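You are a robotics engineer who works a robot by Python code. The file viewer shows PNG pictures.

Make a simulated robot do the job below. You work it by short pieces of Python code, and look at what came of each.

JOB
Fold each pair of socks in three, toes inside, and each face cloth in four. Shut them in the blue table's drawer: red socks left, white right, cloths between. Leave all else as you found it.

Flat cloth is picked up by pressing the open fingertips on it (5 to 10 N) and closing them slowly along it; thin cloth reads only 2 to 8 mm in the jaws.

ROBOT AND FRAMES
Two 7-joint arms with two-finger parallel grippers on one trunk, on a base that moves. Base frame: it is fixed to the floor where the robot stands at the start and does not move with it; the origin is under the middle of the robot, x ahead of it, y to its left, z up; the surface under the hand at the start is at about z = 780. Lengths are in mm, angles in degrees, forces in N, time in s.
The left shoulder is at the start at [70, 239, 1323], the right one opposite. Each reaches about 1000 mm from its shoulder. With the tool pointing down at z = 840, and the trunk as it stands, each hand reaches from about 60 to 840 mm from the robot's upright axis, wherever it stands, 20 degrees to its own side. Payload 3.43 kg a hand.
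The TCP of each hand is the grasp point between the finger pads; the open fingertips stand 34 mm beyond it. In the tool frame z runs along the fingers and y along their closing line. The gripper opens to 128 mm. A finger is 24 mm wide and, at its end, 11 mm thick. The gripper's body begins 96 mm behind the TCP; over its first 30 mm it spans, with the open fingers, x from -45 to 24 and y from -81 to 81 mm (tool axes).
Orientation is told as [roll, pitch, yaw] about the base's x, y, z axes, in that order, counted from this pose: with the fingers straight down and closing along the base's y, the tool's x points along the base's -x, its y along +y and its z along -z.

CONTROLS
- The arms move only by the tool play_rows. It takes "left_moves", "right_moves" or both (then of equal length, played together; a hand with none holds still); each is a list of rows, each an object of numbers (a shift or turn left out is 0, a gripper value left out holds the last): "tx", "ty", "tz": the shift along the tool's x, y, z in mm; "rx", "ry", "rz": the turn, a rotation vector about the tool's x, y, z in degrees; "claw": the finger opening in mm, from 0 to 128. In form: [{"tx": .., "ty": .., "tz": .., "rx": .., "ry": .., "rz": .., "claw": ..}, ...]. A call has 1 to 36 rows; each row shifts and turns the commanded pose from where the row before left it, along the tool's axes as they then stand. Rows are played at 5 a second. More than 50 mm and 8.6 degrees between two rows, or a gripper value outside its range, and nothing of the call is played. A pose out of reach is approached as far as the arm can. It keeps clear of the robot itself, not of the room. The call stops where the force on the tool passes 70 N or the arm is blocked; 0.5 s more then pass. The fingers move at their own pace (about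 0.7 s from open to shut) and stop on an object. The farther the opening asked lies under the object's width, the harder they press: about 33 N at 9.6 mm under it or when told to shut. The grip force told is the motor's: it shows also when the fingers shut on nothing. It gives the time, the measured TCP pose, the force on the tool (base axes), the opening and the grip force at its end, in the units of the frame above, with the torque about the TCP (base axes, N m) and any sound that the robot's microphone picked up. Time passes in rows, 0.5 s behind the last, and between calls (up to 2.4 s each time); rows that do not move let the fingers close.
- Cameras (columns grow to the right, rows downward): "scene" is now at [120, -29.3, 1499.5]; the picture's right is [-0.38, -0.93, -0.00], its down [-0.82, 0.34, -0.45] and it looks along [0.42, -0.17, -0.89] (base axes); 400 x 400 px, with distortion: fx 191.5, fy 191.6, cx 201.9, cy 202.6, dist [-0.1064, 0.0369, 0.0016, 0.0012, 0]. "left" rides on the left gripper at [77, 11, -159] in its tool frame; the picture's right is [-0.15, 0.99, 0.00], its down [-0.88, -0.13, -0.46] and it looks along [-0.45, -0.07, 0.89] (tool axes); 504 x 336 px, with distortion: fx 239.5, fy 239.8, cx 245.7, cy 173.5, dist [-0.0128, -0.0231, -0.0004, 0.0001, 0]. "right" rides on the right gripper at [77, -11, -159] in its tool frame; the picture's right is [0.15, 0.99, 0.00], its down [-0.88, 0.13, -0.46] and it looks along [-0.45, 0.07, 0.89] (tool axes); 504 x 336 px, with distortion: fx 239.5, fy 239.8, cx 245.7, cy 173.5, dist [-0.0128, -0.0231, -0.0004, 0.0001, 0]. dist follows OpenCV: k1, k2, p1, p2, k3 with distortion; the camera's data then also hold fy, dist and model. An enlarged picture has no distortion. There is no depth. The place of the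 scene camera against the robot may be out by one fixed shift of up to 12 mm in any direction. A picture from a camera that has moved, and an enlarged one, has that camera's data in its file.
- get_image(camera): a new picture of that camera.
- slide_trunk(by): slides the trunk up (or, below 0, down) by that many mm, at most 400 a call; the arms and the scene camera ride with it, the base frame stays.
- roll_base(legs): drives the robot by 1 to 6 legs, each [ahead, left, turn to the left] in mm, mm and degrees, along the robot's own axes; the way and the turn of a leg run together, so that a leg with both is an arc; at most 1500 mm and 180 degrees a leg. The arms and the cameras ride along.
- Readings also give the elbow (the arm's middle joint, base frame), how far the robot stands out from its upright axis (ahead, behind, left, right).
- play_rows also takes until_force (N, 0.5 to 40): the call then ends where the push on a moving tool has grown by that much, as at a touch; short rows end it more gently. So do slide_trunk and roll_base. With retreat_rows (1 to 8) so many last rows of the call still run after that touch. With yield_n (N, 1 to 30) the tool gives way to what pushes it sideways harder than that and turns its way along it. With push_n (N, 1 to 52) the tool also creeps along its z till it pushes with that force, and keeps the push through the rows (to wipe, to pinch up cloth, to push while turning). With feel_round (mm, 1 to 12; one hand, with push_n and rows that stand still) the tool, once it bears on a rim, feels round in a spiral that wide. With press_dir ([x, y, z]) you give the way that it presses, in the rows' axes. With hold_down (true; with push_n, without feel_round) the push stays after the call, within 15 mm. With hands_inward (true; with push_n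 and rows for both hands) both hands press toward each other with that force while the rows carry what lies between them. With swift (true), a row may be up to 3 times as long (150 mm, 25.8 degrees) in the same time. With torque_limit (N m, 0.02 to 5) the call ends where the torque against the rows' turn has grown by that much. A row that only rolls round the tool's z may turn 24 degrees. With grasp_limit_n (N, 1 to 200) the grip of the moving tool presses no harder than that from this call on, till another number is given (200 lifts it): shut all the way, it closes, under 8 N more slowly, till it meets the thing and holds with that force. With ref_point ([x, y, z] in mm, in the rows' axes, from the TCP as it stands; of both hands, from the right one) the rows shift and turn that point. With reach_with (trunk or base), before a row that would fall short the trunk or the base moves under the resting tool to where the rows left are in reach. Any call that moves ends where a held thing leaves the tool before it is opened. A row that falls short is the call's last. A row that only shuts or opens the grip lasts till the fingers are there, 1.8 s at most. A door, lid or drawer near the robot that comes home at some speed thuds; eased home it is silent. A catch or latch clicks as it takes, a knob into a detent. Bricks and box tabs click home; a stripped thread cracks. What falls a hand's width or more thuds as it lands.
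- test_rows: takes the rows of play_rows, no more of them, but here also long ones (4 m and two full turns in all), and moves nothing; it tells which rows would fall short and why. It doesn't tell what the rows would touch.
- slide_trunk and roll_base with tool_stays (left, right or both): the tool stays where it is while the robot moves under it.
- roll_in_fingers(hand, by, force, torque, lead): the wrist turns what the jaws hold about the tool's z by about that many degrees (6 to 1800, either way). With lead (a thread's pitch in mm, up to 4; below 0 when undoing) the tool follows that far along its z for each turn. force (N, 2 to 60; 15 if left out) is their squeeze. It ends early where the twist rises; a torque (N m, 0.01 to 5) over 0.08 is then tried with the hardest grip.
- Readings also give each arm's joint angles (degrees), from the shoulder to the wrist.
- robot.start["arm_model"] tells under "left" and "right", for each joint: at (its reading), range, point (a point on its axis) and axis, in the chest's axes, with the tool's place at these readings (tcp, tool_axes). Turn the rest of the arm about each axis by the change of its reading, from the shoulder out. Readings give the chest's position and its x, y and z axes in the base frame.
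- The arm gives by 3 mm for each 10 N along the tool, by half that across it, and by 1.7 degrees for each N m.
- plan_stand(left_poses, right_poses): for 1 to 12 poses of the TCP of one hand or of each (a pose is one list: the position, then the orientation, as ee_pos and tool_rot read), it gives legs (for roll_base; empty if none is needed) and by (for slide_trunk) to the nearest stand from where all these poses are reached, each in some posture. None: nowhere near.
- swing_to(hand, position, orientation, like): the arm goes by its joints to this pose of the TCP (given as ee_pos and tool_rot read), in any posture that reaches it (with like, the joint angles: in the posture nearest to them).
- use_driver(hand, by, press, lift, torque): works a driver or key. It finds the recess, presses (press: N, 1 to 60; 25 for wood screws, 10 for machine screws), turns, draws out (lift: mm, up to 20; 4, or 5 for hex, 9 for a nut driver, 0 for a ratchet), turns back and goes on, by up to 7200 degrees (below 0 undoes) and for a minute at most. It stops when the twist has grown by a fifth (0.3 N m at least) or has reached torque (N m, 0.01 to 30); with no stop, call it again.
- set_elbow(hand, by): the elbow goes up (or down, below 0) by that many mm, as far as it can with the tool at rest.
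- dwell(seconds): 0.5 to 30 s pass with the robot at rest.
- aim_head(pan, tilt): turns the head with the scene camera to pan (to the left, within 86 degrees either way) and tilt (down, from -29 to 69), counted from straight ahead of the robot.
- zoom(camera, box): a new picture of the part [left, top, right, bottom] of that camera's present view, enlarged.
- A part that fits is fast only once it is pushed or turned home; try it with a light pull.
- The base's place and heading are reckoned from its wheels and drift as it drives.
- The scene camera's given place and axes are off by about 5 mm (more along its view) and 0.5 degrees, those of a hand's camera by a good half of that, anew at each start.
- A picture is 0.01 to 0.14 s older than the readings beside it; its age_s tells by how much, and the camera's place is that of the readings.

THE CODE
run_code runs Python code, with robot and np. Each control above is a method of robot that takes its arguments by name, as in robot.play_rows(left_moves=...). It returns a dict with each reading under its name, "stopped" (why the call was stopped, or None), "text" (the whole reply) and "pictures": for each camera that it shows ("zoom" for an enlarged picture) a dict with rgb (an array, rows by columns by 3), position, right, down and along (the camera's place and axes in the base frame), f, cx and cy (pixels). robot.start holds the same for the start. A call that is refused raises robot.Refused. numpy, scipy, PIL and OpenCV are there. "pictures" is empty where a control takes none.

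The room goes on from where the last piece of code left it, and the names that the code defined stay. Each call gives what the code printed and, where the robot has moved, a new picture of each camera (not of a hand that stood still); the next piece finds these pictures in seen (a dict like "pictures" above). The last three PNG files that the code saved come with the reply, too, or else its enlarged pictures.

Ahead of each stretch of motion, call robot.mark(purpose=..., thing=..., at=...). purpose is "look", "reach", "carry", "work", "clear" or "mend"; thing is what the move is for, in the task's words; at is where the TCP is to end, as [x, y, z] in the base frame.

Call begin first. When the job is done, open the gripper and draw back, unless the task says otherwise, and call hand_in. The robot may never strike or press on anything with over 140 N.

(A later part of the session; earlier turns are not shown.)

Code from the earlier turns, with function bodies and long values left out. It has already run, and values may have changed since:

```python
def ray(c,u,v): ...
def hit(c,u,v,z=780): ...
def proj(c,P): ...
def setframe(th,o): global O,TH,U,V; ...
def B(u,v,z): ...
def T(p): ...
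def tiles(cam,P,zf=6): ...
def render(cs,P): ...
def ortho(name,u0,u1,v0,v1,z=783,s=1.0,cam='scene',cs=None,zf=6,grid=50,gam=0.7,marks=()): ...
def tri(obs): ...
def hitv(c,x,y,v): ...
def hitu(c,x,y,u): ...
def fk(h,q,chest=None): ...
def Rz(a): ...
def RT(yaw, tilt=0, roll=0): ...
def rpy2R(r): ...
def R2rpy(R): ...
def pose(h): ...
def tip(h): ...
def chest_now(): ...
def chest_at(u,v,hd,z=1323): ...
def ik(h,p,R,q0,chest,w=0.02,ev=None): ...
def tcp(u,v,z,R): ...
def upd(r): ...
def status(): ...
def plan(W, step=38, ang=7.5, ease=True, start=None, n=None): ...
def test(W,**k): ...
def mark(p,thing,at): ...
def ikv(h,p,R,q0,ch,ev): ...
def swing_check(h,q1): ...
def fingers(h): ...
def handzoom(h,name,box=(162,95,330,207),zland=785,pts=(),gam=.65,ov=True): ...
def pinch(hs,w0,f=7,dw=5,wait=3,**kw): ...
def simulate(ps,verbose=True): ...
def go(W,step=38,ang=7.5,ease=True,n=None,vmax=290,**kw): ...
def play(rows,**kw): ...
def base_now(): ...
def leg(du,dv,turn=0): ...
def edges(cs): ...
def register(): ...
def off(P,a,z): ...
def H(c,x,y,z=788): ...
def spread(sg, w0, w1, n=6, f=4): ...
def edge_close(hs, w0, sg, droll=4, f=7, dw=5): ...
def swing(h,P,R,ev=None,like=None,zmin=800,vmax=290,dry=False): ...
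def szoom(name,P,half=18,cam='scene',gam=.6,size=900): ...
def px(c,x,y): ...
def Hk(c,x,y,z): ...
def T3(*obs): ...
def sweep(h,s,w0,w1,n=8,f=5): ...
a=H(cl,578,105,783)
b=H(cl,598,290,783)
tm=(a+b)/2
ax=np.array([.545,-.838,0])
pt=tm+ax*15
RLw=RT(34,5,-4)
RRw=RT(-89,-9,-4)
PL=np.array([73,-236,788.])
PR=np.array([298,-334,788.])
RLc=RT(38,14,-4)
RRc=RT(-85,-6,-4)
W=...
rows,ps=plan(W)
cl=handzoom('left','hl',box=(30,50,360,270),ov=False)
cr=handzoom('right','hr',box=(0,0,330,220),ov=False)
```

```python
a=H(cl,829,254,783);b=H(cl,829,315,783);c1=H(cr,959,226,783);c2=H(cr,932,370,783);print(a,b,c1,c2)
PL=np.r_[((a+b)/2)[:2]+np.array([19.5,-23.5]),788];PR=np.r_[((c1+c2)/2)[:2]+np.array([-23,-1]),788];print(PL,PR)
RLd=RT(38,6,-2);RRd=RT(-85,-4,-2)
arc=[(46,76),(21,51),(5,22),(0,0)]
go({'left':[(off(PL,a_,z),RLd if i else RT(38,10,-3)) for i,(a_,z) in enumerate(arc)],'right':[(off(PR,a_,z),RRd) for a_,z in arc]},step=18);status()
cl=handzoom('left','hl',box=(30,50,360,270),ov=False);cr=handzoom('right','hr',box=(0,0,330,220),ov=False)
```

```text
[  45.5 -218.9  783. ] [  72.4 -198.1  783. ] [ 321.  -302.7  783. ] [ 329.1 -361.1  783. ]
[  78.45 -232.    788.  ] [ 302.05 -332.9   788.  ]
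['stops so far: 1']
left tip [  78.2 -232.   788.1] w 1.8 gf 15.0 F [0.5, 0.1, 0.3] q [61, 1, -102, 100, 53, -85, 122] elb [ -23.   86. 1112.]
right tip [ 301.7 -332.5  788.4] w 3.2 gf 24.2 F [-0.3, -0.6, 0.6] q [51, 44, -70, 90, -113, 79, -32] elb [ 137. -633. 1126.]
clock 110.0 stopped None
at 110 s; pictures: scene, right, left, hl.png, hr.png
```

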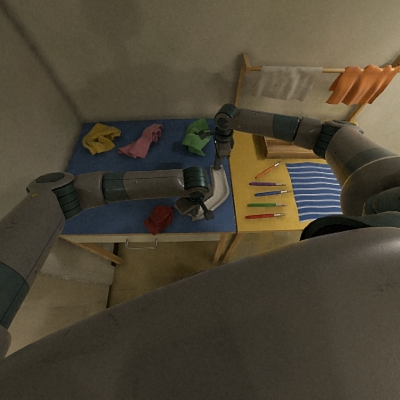

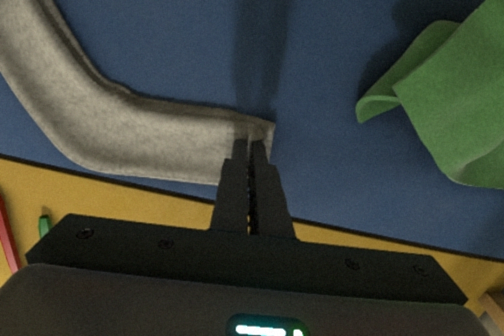

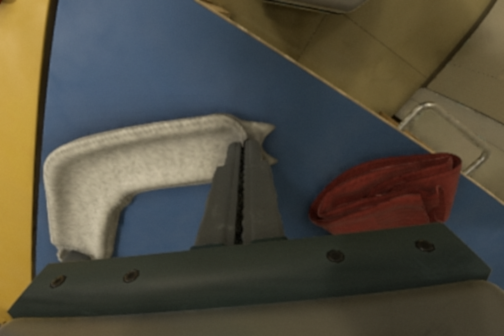

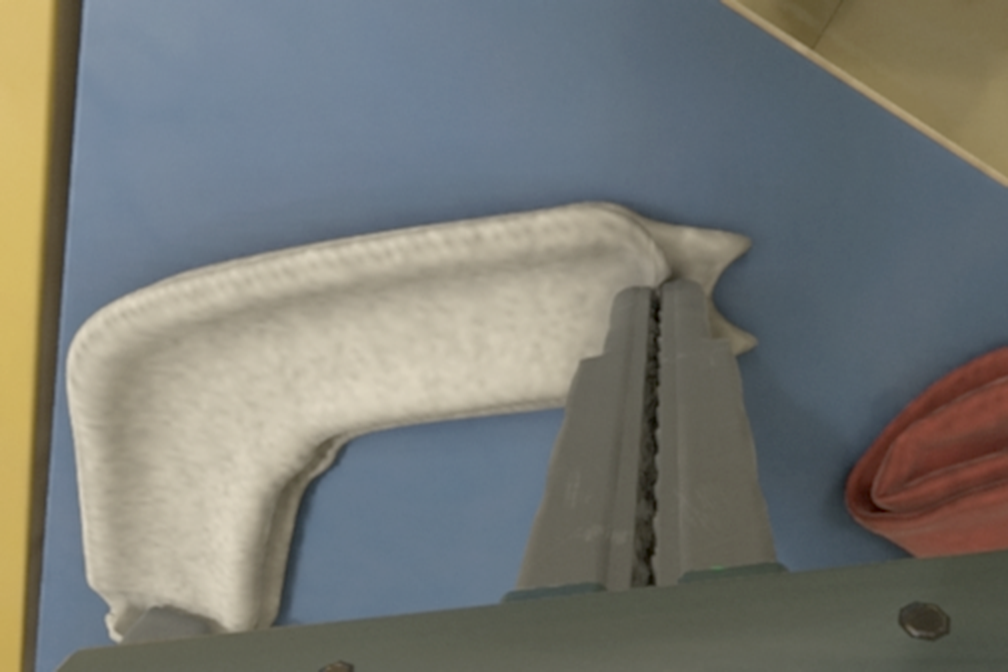

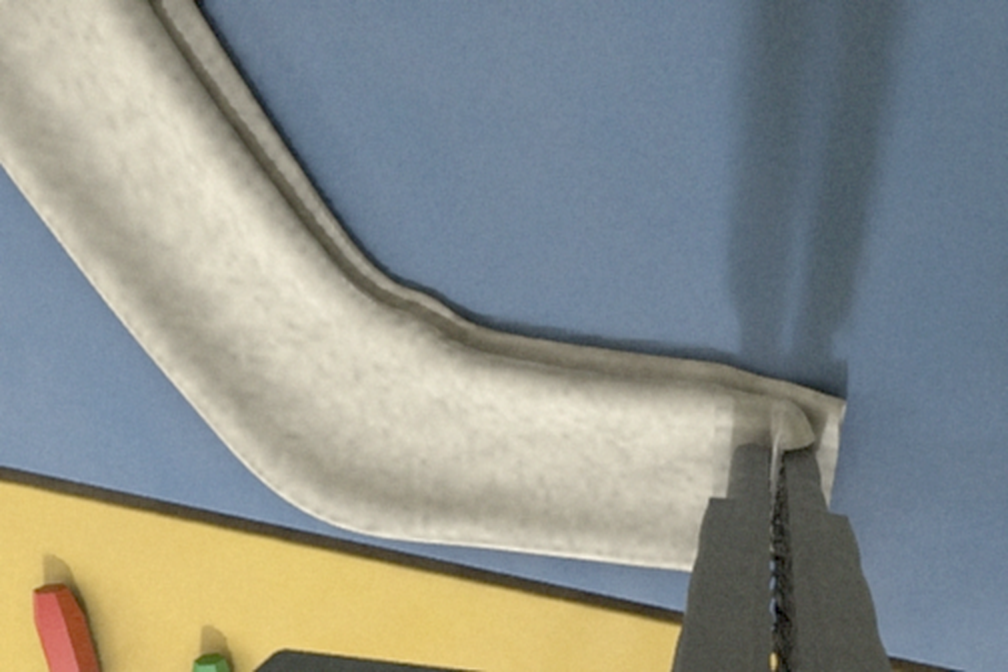

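```python
mark('reach','white socks',(68,-219,783))
dl=np.array([-.616,.788,0]);dr=np.array([.996,.087,0])
RLe=RT(38,2,-7.5);RRe=RT(-85,-1,-8)
pl=tip('left');pr=tip('right')
go({'left':[(pl+dl*15.5+[0,0,1],RLe,33)],'right':[(pr+dr*13+[0,0,1],RRe,29)]},n=3,ease=False)
go({'left':[(np.r_[(pl+dl*15.5)[:2],783],RLe)],'right':[(np.r_[(pr+dr*13)[:2],783],RRe)]},n=2,ease=False)
play({'left':[{},{}],'right':[{},{}]},push_n=7);status()
cr=handzoom('right','hr',ov=False);cl=handzoom('left','hl',ov=False)
```

```text
['stops so far: 1']
['stops so far: 1']
['stops so far: 1']
left tip [  68.8 -219.8  784.3] w 32.8 gf 0.1 F [0.1, 0.0, 6.2] q [60, 7, -102, 104, 52, -79, 120] elb [ -41.  127. 1106.]
right tip [ 314.8 -330.7  784.2] w 29.2 gf 0.1 F [0.4, -0.1, 5.1] q [54, 39, -71, 79, -109, 84, -38] elb [ 152. -598. 1127.]
clock 112.7 stopped None
at 113 s; pictures: scene, right, left, hr.png, hl.png
```

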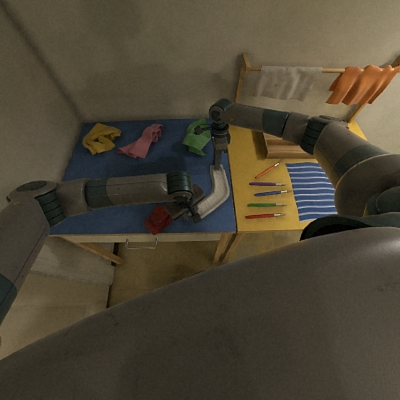

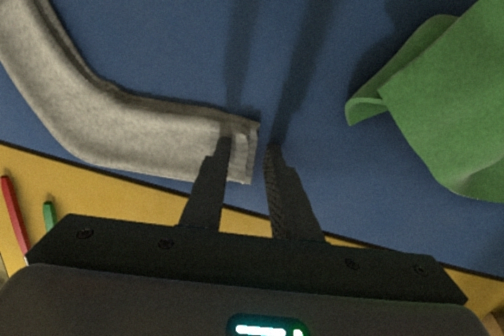

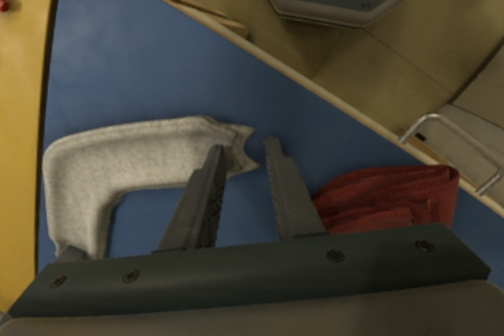

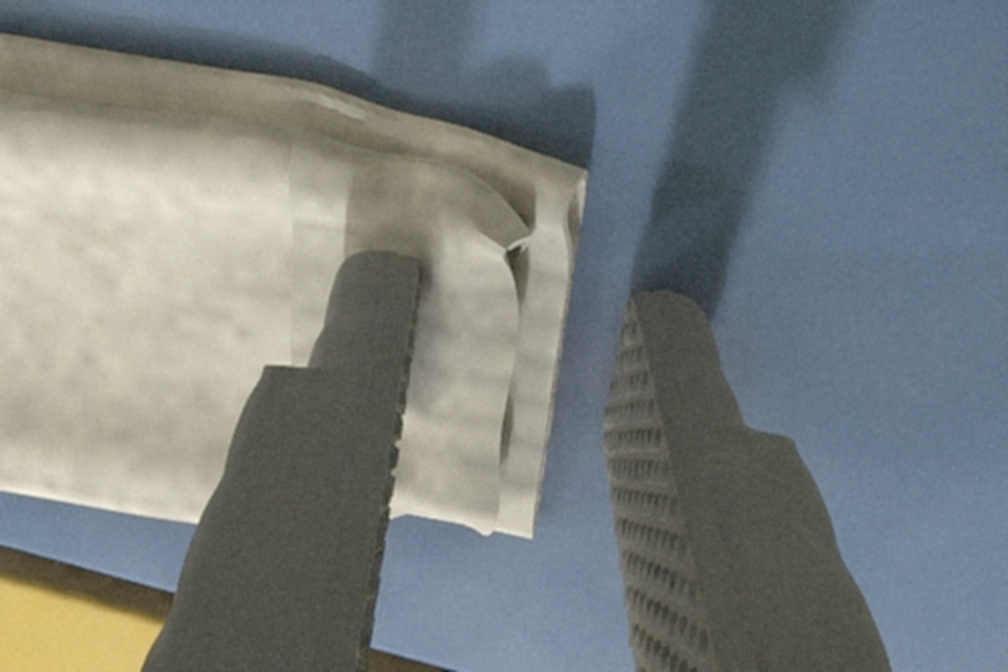

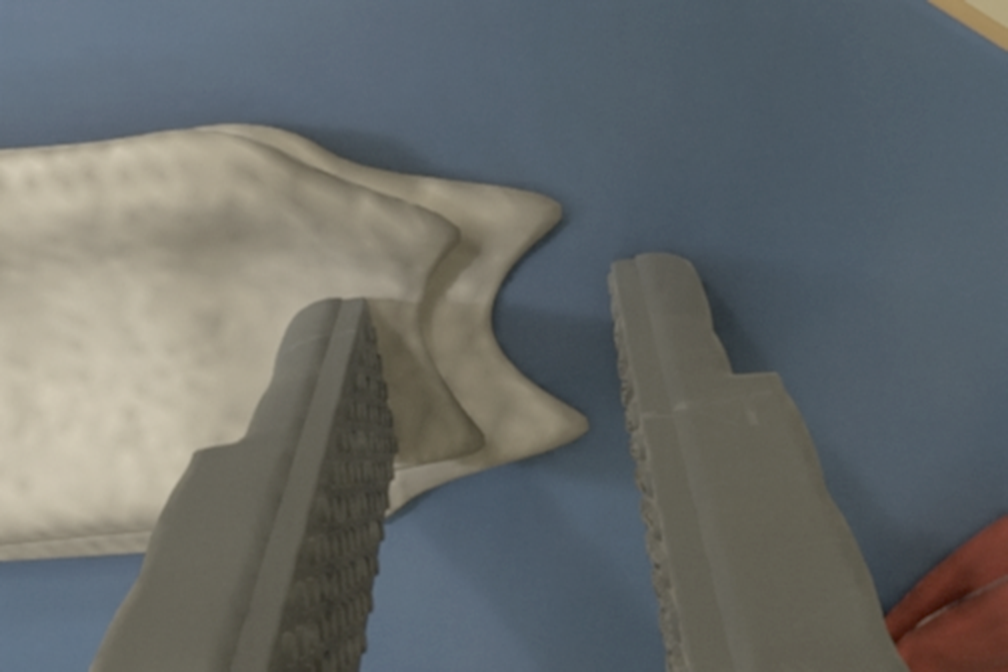

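```python
p=tip('left')
go({'left':[(p-dl*3+[0,0,4],RLe),(p-dl*8+[0,0,-1.5],RT(38,2,-6.5))]},n=2,ease=False)
play({'left':[{},{}],'right':[{},{}]},push_n=7)
rows={}
for h,w0 in (('left',33),('right',29)):
    n=6;ws=np.linspace(w0,3,n+1)[1:];r=[]
    for i in range(n+1):
        x={}
        if i<n: x['ty']=-(w0-5)/2/n+34*np.radians(1.5/n);x['rx']=1.5/n
        if i>0: x['claw']=float(ws[i-1]) if i<n else 0.
        r.append(x)
    rows[h]=r+[{}]
play(rows,push_n=7);status()
cr=handzoom('right','hr',ov=False);cl=handzoom('left','hl',ov=False)
_=ortho('top',0,380,-450,-150,s=2.5,z=785,grid=25)
```

```text
['stops so far: 1']
['stops so far: 1']
['stops so far: 1']
left tip [  82.5 -237.4  783.8] w 1.6 gf 17.7 F [-1.4, 2.2, 7.8] q [60, 5, -100, 101, 52, -78, 119] elb [ -37.  111. 1102.]
right tip [ 302.4 -331.3  783.9] w 4.0 gf 32.1 F [1.9, -0.7, 6.0] q [54, 40, -71, 80, -108, 85, -37] elb [ 149. -601. 1125.]
clock 120.7 stopped None
at 121 s; pictures: scene, right, left, hr.png, hl.png, top.png
```

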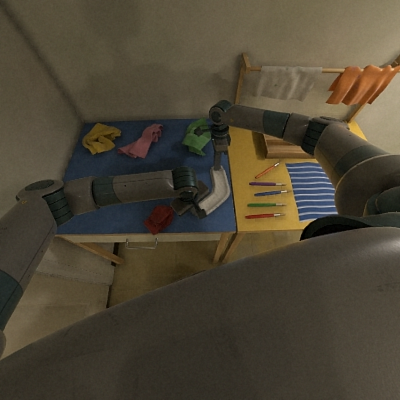

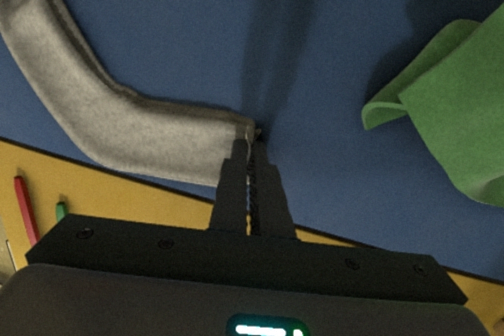

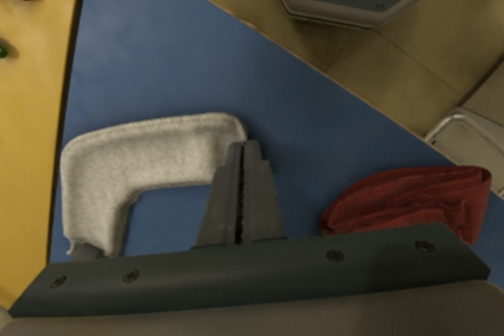

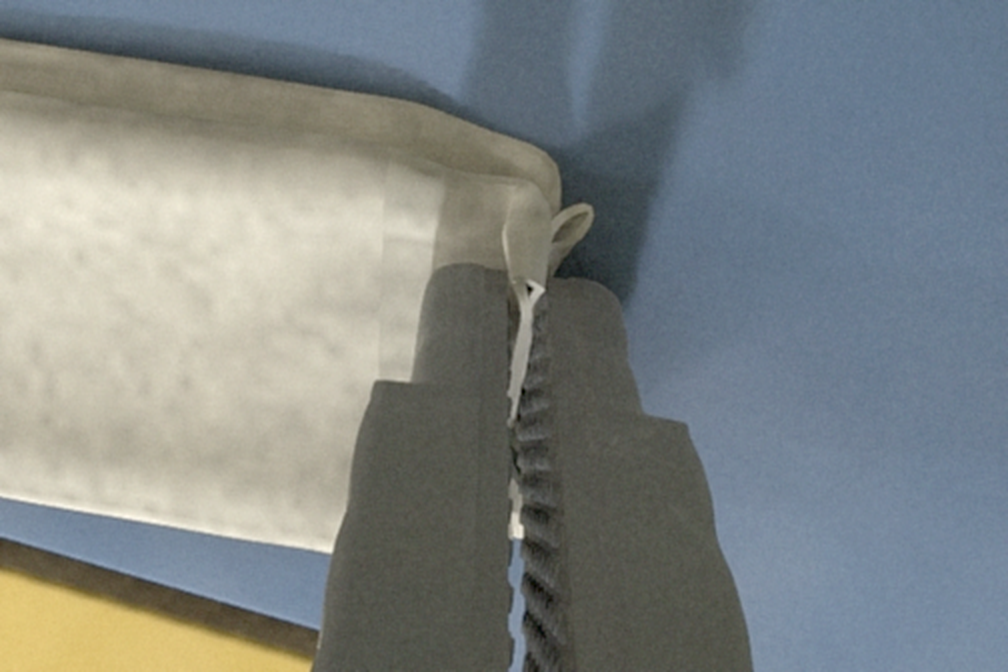

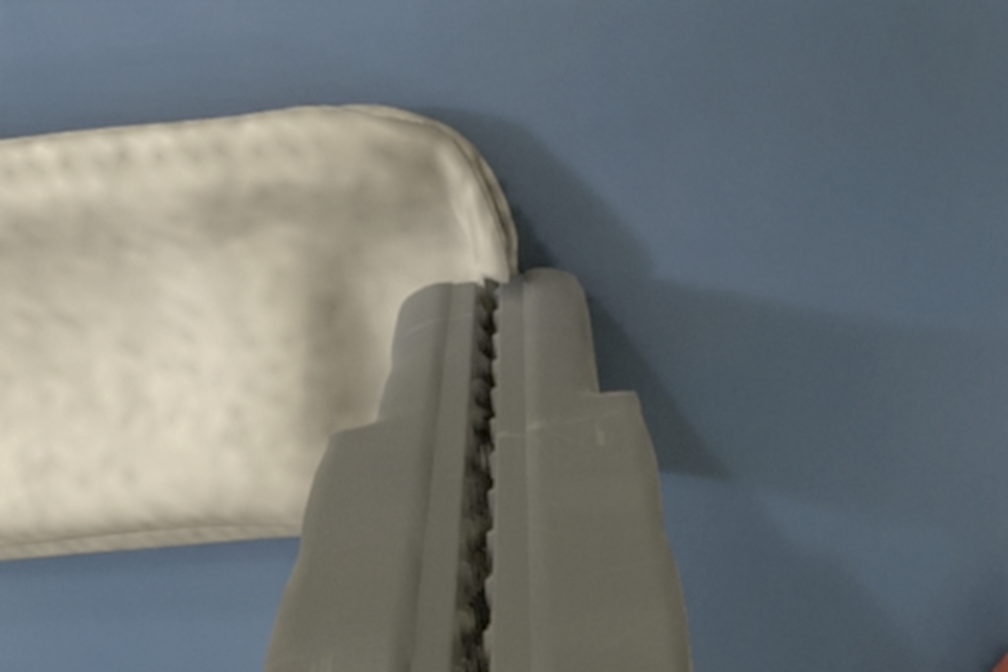

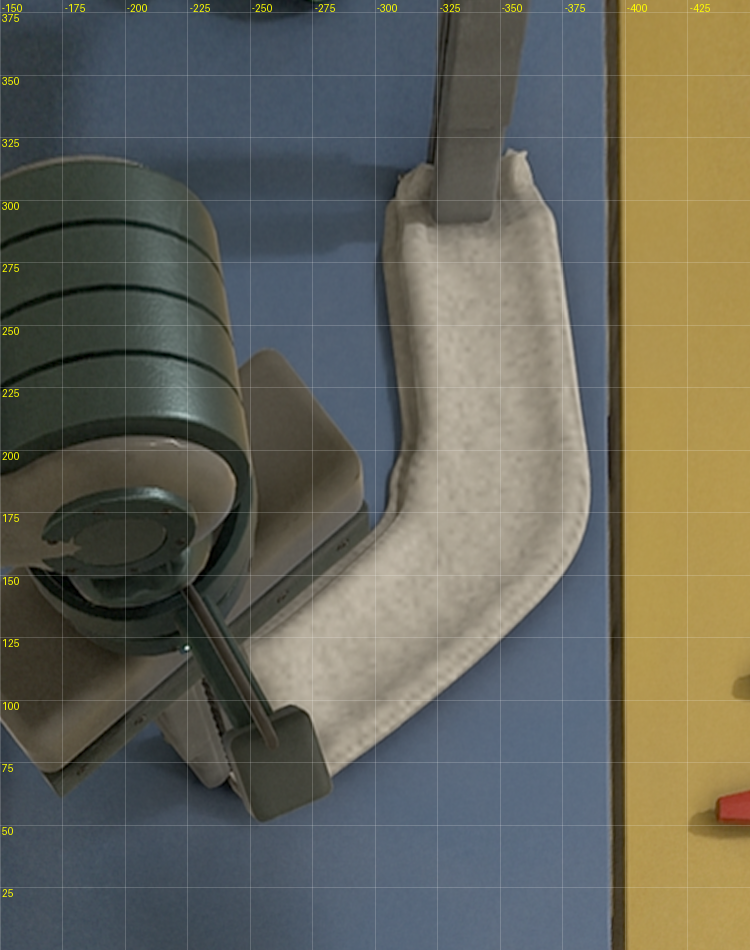

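```python
mark('work','white socks',(174,-327,795))
pr=tip('right')
go({'left':[((91,-247,812),RT(41,2,-7)),((119,-276,836),RT(48,2,-7))],'right':[(pr+[0,0,2],RT(-85,-1,-17)),(pr+[0,0,4],RT(-85,-1,-25))]},step=20);status()
cl=handzoom('left','hl0',box=(80,60,330,227),ov=False)
cr=handzoom('right','hr',box=(0,0,330,220),ov=False)
```

```text
['stops so far: 1']
left tip [ 118.5 -275.6  834.1] w 1.6 gf 17.0 F [-0.1, -0.1, 0.2] q [62, -3, -95, 96, 56, -85, 127] elb [ -10.   63. 1124.]
right tip [ 303.1 -331.4  786.1] w 4.0 gf 31.5 F [1.4, -0.5, 3.8] q [57, 32, -71, 59, -98, 95, -50] elb [ 166. -539. 1127.]
clock 122.6 stopped None
at 123 s; pictures: scene, right, left, hl0.png, hr.png
```

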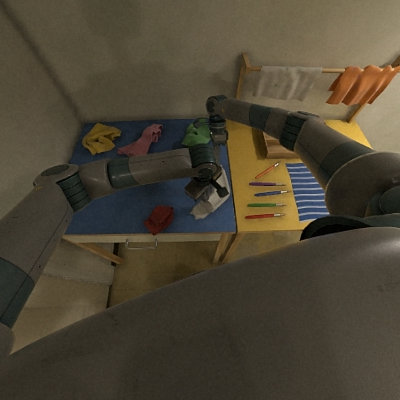

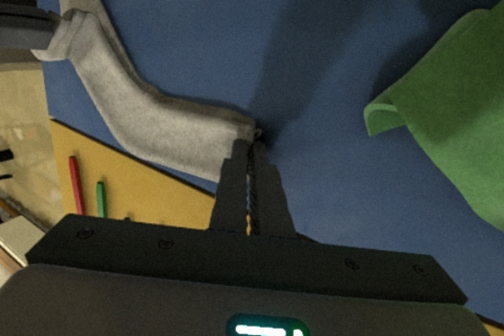

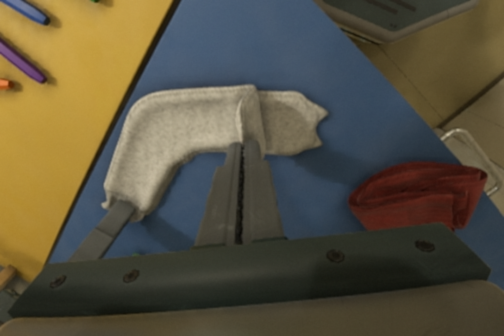

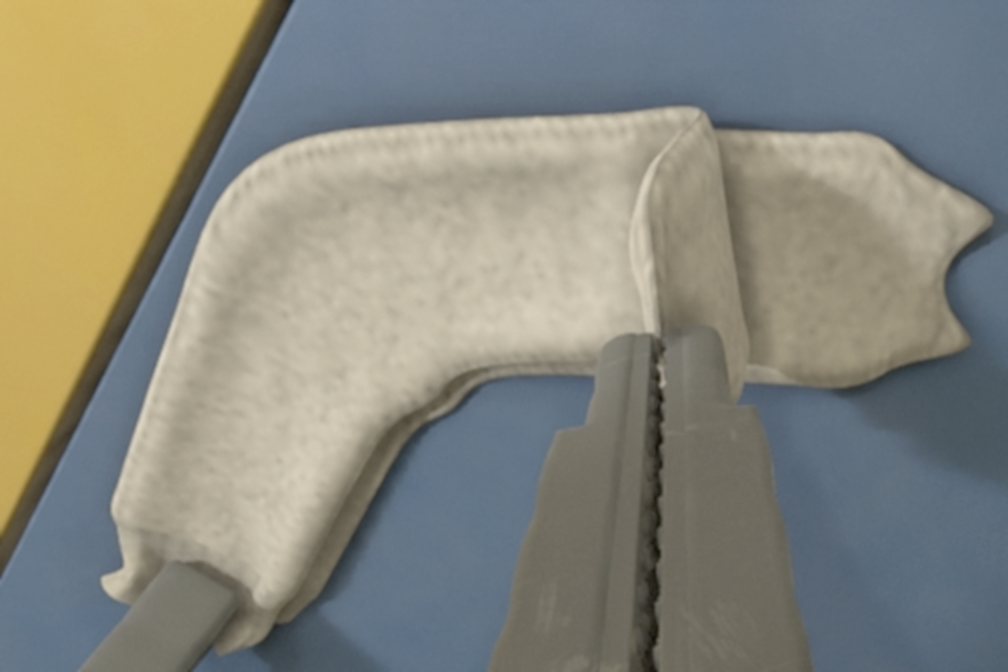

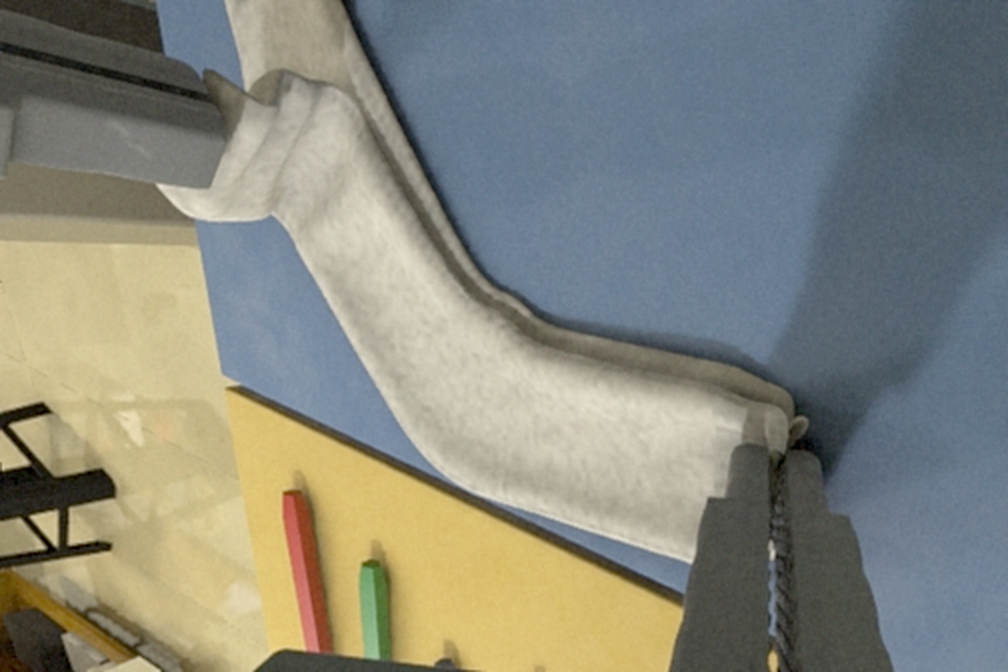

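```python
a=H(cl,992,217,788) if False else None
t1=T(hit(cl,(992-.5)/2,(217-.5)/2,787));t2=T(hit(cl,(970-.5)/2,(345-.5)/2,787));nt=T(hit(cl,(944-.5)/2,(285-.5)/2,785));print(t1.round(),t2.round(),nt.round())
RL5=RT(58,2,-7);d=np.array([.85,-.53,0])
go({'left':[((155,-309,825),RT(55,2,-7)),((173,-325,806),RL5),((174,-326,791),RL5)]},step=20);status()
p=tip('left');RL6=RT(58,2,-18)
go({'left':[(p+d*5+[0,0,3],RT(58,2,-13),14)]},n=2,ease=False)
go({'left':[(p+d*18+[0,0,5],RL6),(p+d*32+[0,0,5],RL6),(p+d*33+[0,0,25],RL6),((130,-290,845),RT(48,2,-10),36),((70,-224,812),RT(40,2,-4.5))]},step=22);status()
cl=handzoom('left','hl');handzoom('left','hl0',box=(40,60,330,253),ov=False)
```

```text
[  53. -232.  787.] [  80. -210.  787.] [  73. -227.  785.]
['stops so far: 1']
left tip [ 173.7 -326.5  791. ] w 1.6 gf 17.4 F [0.1, 0.1, 0.3] q [59, -12, -95, 75, 54, -80, 128] elb [  -8.  -14. 1109.]
right tip [ 303.  -331.4  786.2] w 4.0 gf 32.0 F [0.9, -0.8, 4.1] q [57, 32, -71, 59, -98, 95, -50] elb [ 166. -539. 1126.]
clock 124.6 stopped None
['stops so far: 1']
['stops so far: 1']
left tip [  69.9 -224.2  812. ] w 36.8 gf 0.1 F [0.6, -0.1, 0.3] q [63, 5, -100, 105, 56, -84, 123] elb [ -27.  115. 1120.]
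right tip [ 303.1 -331.4  786.2] w 4.0 gf 31.8 F [0.7, -0.8, 4.1] q [57, 32, -71, 59, -97, 95, -50] elb [ 166. -539. 1126.]
clock 128.7 stopped None
at 129 s; pictures: scene, left, hl.png, hl0.png
```

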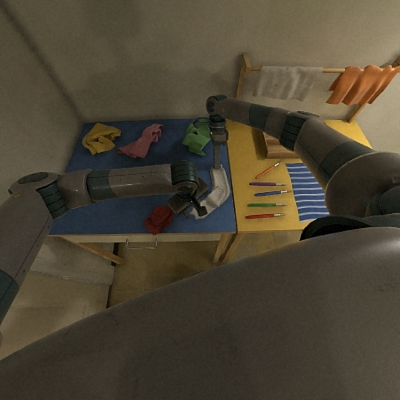

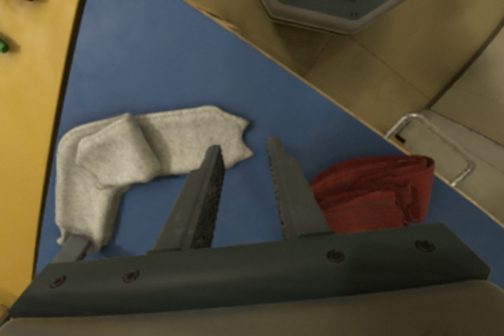

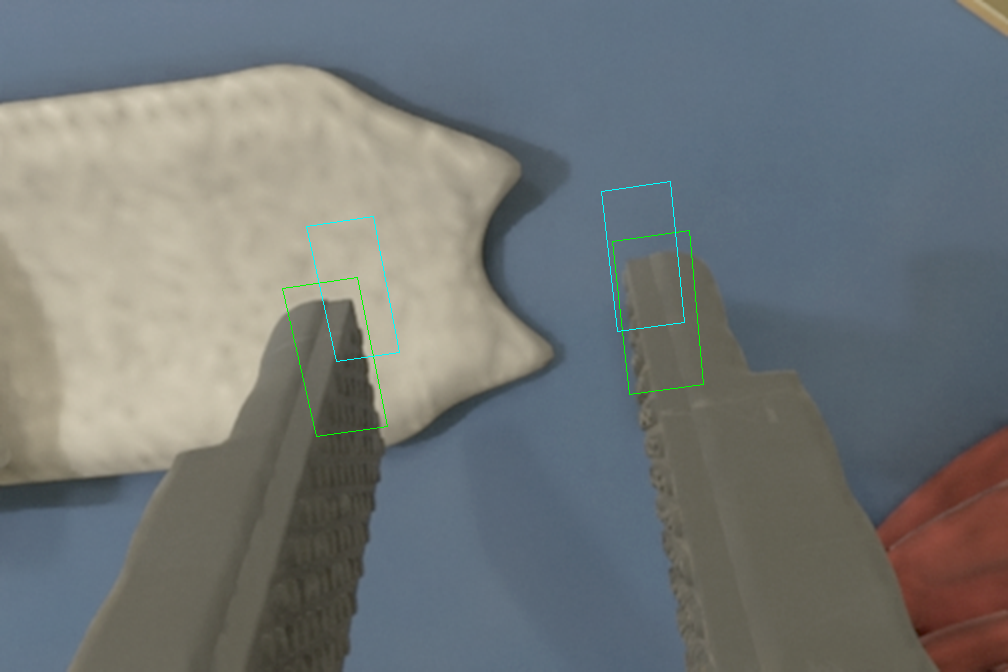

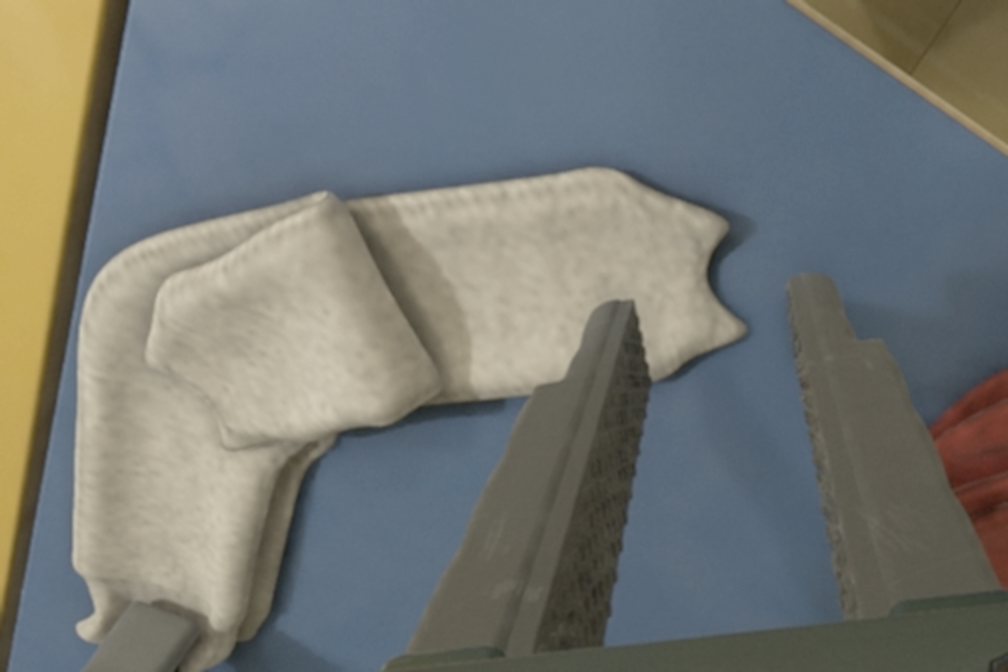

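```python
mark('mend','white socks',(86,-243,783))
RLe=RT(40,2,-4);p=tip('left');ax=np.array([.643,-.766,0])
q=p+ax*10.5;q[2]=782
go({'left':[(q+[0,0,10],RLe),(q,RLe)]},step=12)
play({'left':[{},{},{}]},push_n=7)
edge_close(['left'],36,{'left':1},droll=1.5);status()
handzoom('left','hl',ov=False)
p=tip('left');print(p)
mark('work','white socks',(165,-320,795))
go({'left':[(p+ax*10+[0,0,26],RT(42,2,-6)),((120,-278,836),RT(48,2,-7))]},step=20);status()
cl=handzoom('left','hl0',box=(80,60,330,227),ov=False)
```

```text
['stops so far: 1']
['stops so far: 1']
['stops so far: 1']
left tip [  86.9 -243.4  782.5] w 3.6 gf 21.6 F [-1.1, 2.1, 5.9] q [60, 2, -100, 98, 54, -81, 120] elb [ -29.   92. 1103.]
right tip [ 303.1 -331.4  786.1] w 4.0 gf 31.3 F [1.2, -0.7, 4.2] q [57, 32, -71, 59, -98, 95, -50] elb [ 166. -539. 1126.]
clock 133.1 stopped None
[  86.87152939 -243.40728772  782.47151316]
['stops so far: 1']
left tip [ 119.6 -278.4  833.8] w 3.6 gf 21.4 F [-0.1, 0.2, -0.3] q [63, -3, -95, 96, 56, -85, 127] elb [  -9.   60. 1123.]
right tip [ 303.  -331.4  786.2] w 4.0 gf 31.5 F [0.3, -1.1, 4.4] q [57, 32, -71, 59, -97, 95, -50] elb [ 167. -540. 1126.]
clock 134.7 stopped None
at 135 s; pictures: scene, left, hl.png, hl0.png
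```

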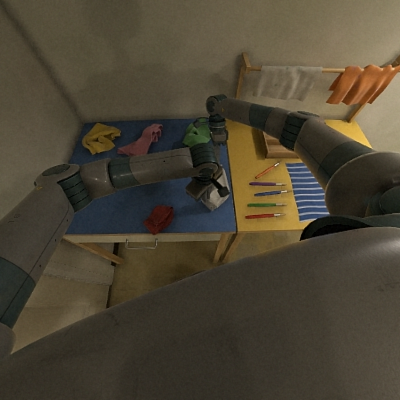

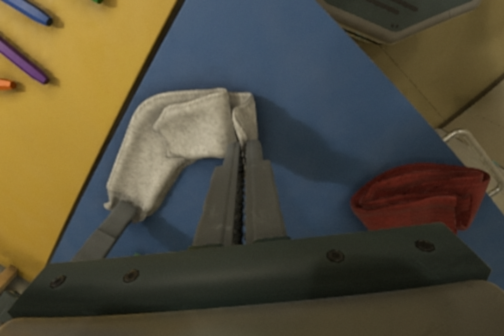

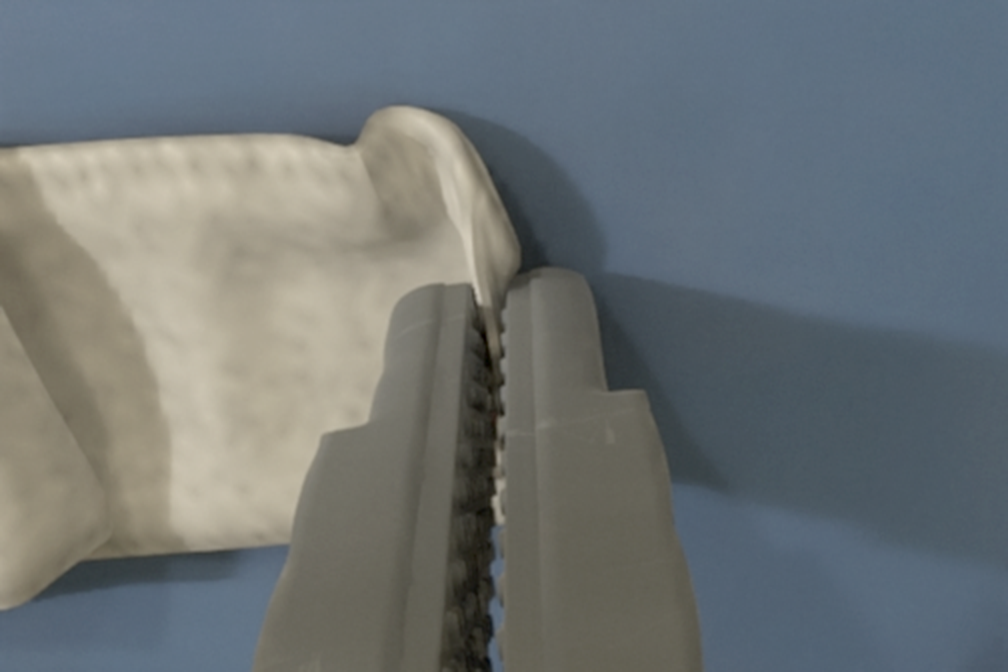

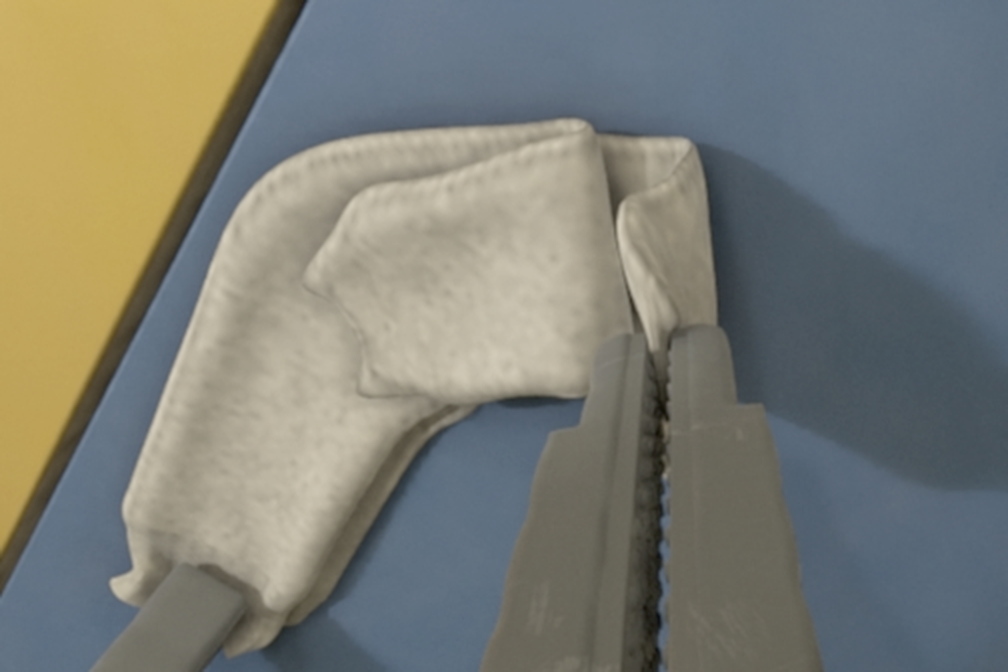

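```python
F=H(cl,608,240,791);print(F,H(cl,305,275,795),H(cl,362,392,795))
q=F+d*50
go({'left':[((q[0]-18,q[1]+14,824),RT(55,2,-7)),((q[0]-1,q[1]+1,809),RL5),((q[0],q[1],796),RL5)]},step=20);status()
handzoom('left','hl',box=(110,60,360,227),ov=False)
p=tip('left')
mark('clear','white socks',(60,-120,870))
go({'left':[(p+d*5+[0,0,4],RT(58,2,-13),14)]},n=2,ease=False)
go({'left':[(p+d*20+[0,0,6],RL6),(p+d*36+[0,0,5],RL6),(p+d*37+[0,0,27],RL6),((140,-270,862),RT(48,5,-10),40),((70,-110,875),RT(30,12,0))]},step=26);status()
_=ortho('top',50,350,-420,-200,s=3,z=790,grid=25)
```

```text
[ 120.8 -302.8  791. ] [ 181.2 -358.5  795. ] [ 201.4 -329.1  795. ]
['stops so far: 1']
left tip [ 163.2 -329.2  795.9] w 3.6 gf 21.4 F [-0.5, 0.9, 0.5] q [59, -12, -95, 78, 53, -82, 130] elb [  -9.  -12. 1108.]
right tip [ 303.  -331.4  786.2] w 4.0 gf 31.3 F [0.9, -0.5, 4.2] q [57, 32, -71, 59, -98, 95, -50] elb [ 166. -539. 1126.]
clock 136.4 stopped None
['stops so far: 1']
['stops so far: 1']
left tip [  69.7 -109.1  875.2] w 39.4 gf 0.0 F [-0.3, -0.4, 0.1] q [72, 15, -102, 119, 56, -90, 117] elb [ -36.  194. 1186.]
right tip [ 303.  -331.4  786.2] w 4.0 gf 31.1 F [0.8, -0.7, 3.9] q [57, 32, -71, 59, -97, 95, -50] elb [ 167. -540. 1126.]
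clock 141.4 stopped None
at 142 s; pictures: scene, left, hl.png, top.png
```

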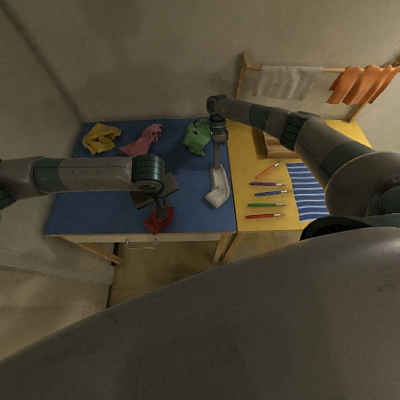

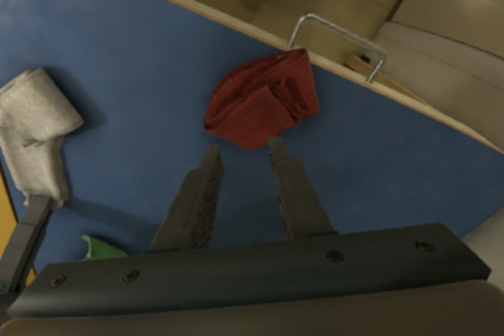

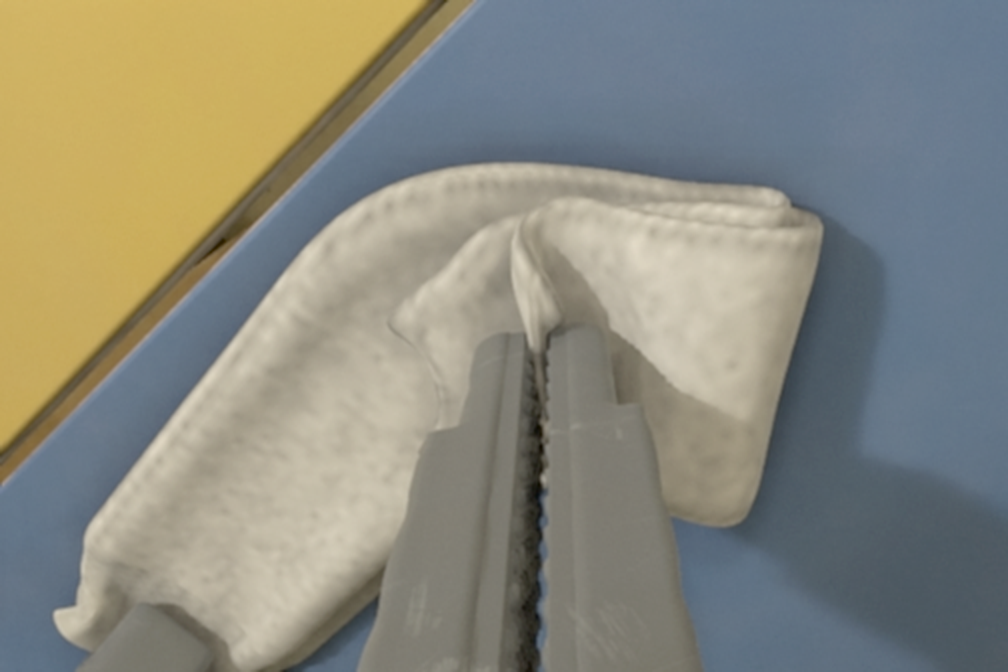

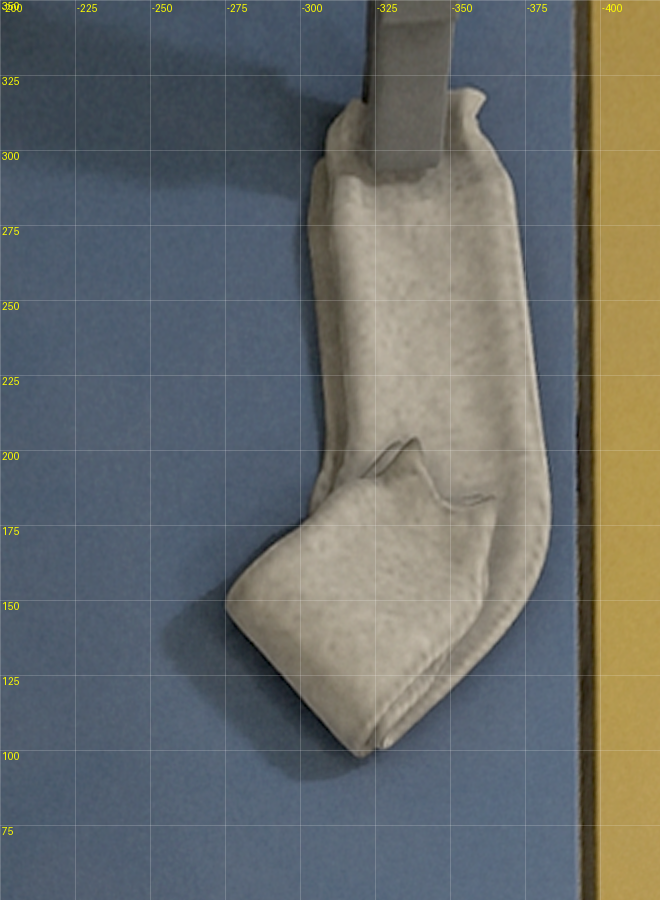

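```python
mark('work','white socks',(149,-311,802))
go({'right':[((293,-332,818),RT(-88,-1,-17)),((235,-328,852),RT(-98,0,-4))]},step=22);status()
handzoom('right','hr',box=(110,40,360,207),ov=False)
s1=szoom('z1',(200,-330,810),30)
```

```text
['stops so far: 1']
left tip [  70.6 -109.4  875. ] w 39.4 gf 0.1 F [-0.3, -0.4, -0.6] q [72, 15, -102, 119, 56, -90, 117] elb [ -34.  192. 1186.]
right tip [ 233.9 -328.6  851.5] w 3.8 gf 31.9 F [0.1, -0.2, 0.3] q [53, 47, -70, 106, -111, 89, -6] elb [ 138. -652. 1143.]
clock 143.6 stopped None
at 144 s; pictures: scene, right, hr.png, z1.png
```

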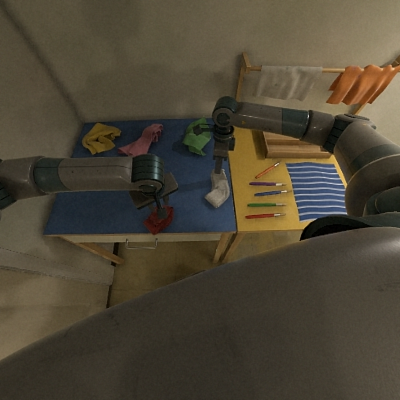

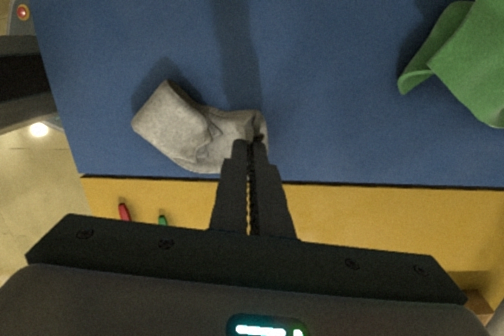

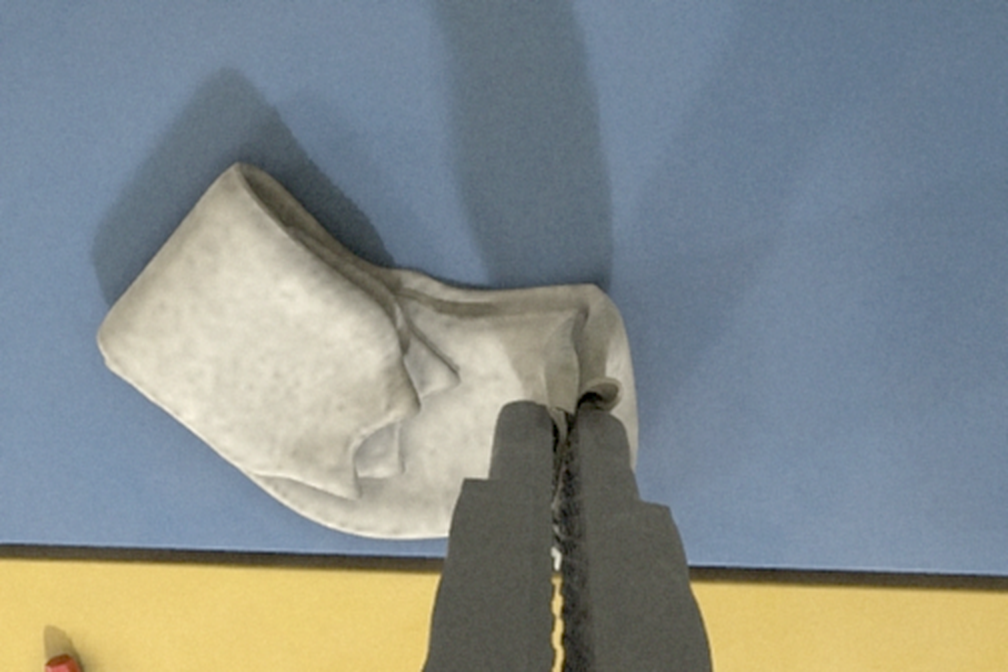

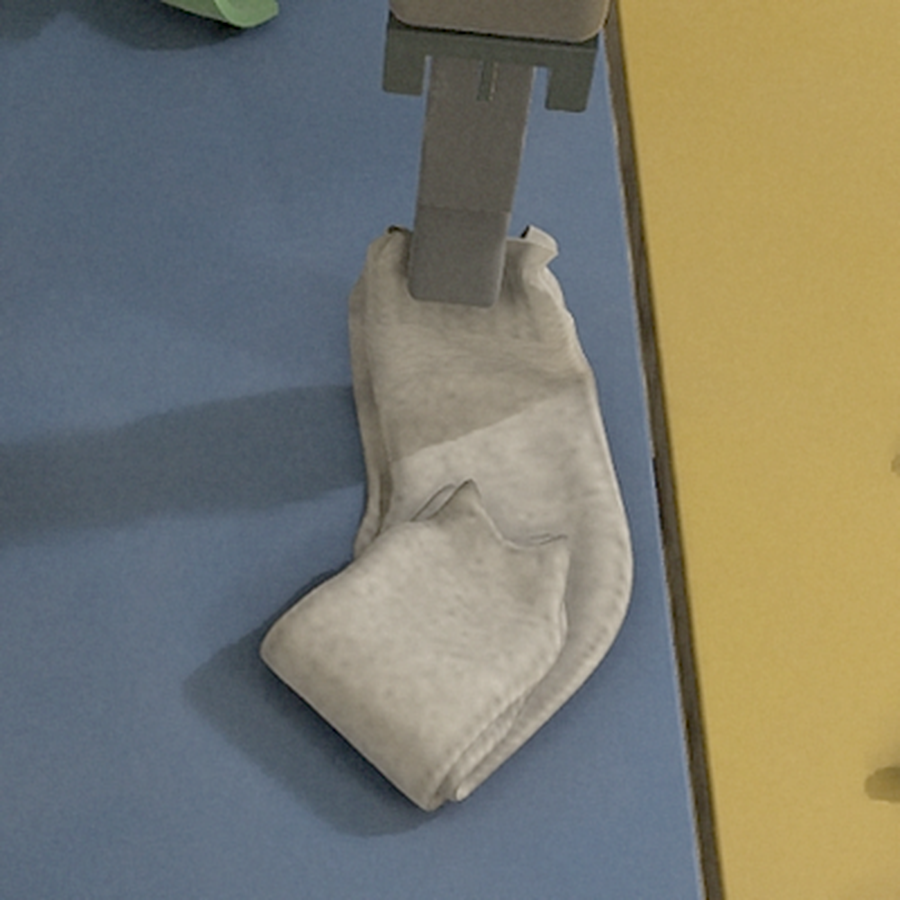

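```python
RR5=RT(-113,0,14)
go({'right':[((180,-322,843),RT(-108,0,7)),((153,-315,824),RR5),((149,-314,806),RR5)]},step=20);status()
handzoom('right','hr',box=(130,60,380,227),ov=False)
_=ortho('top',70,270,-410,-230,s=4,z=795,grid=25)
```

```text
['stops so far: 1']
left tip [  70.5 -109.4  875. ] w 39.4 gf 0.0 F [-0.3, -0.2, -0.3] q [72, 15, -102, 119, 56, -90, 117] elb [ -34.  192. 1186.]
right tip [ 149.2 -313.6  805.6] w 3.8 gf 30.6 F [-0.6, -0.3, 0.7] q [44, 41, -78, 123, -141, 99, 31] elb [ 111. -624. 1080.]
clock 145.4 stopped None
at 146 s; pictures: scene, right, hr.png, top.png
```

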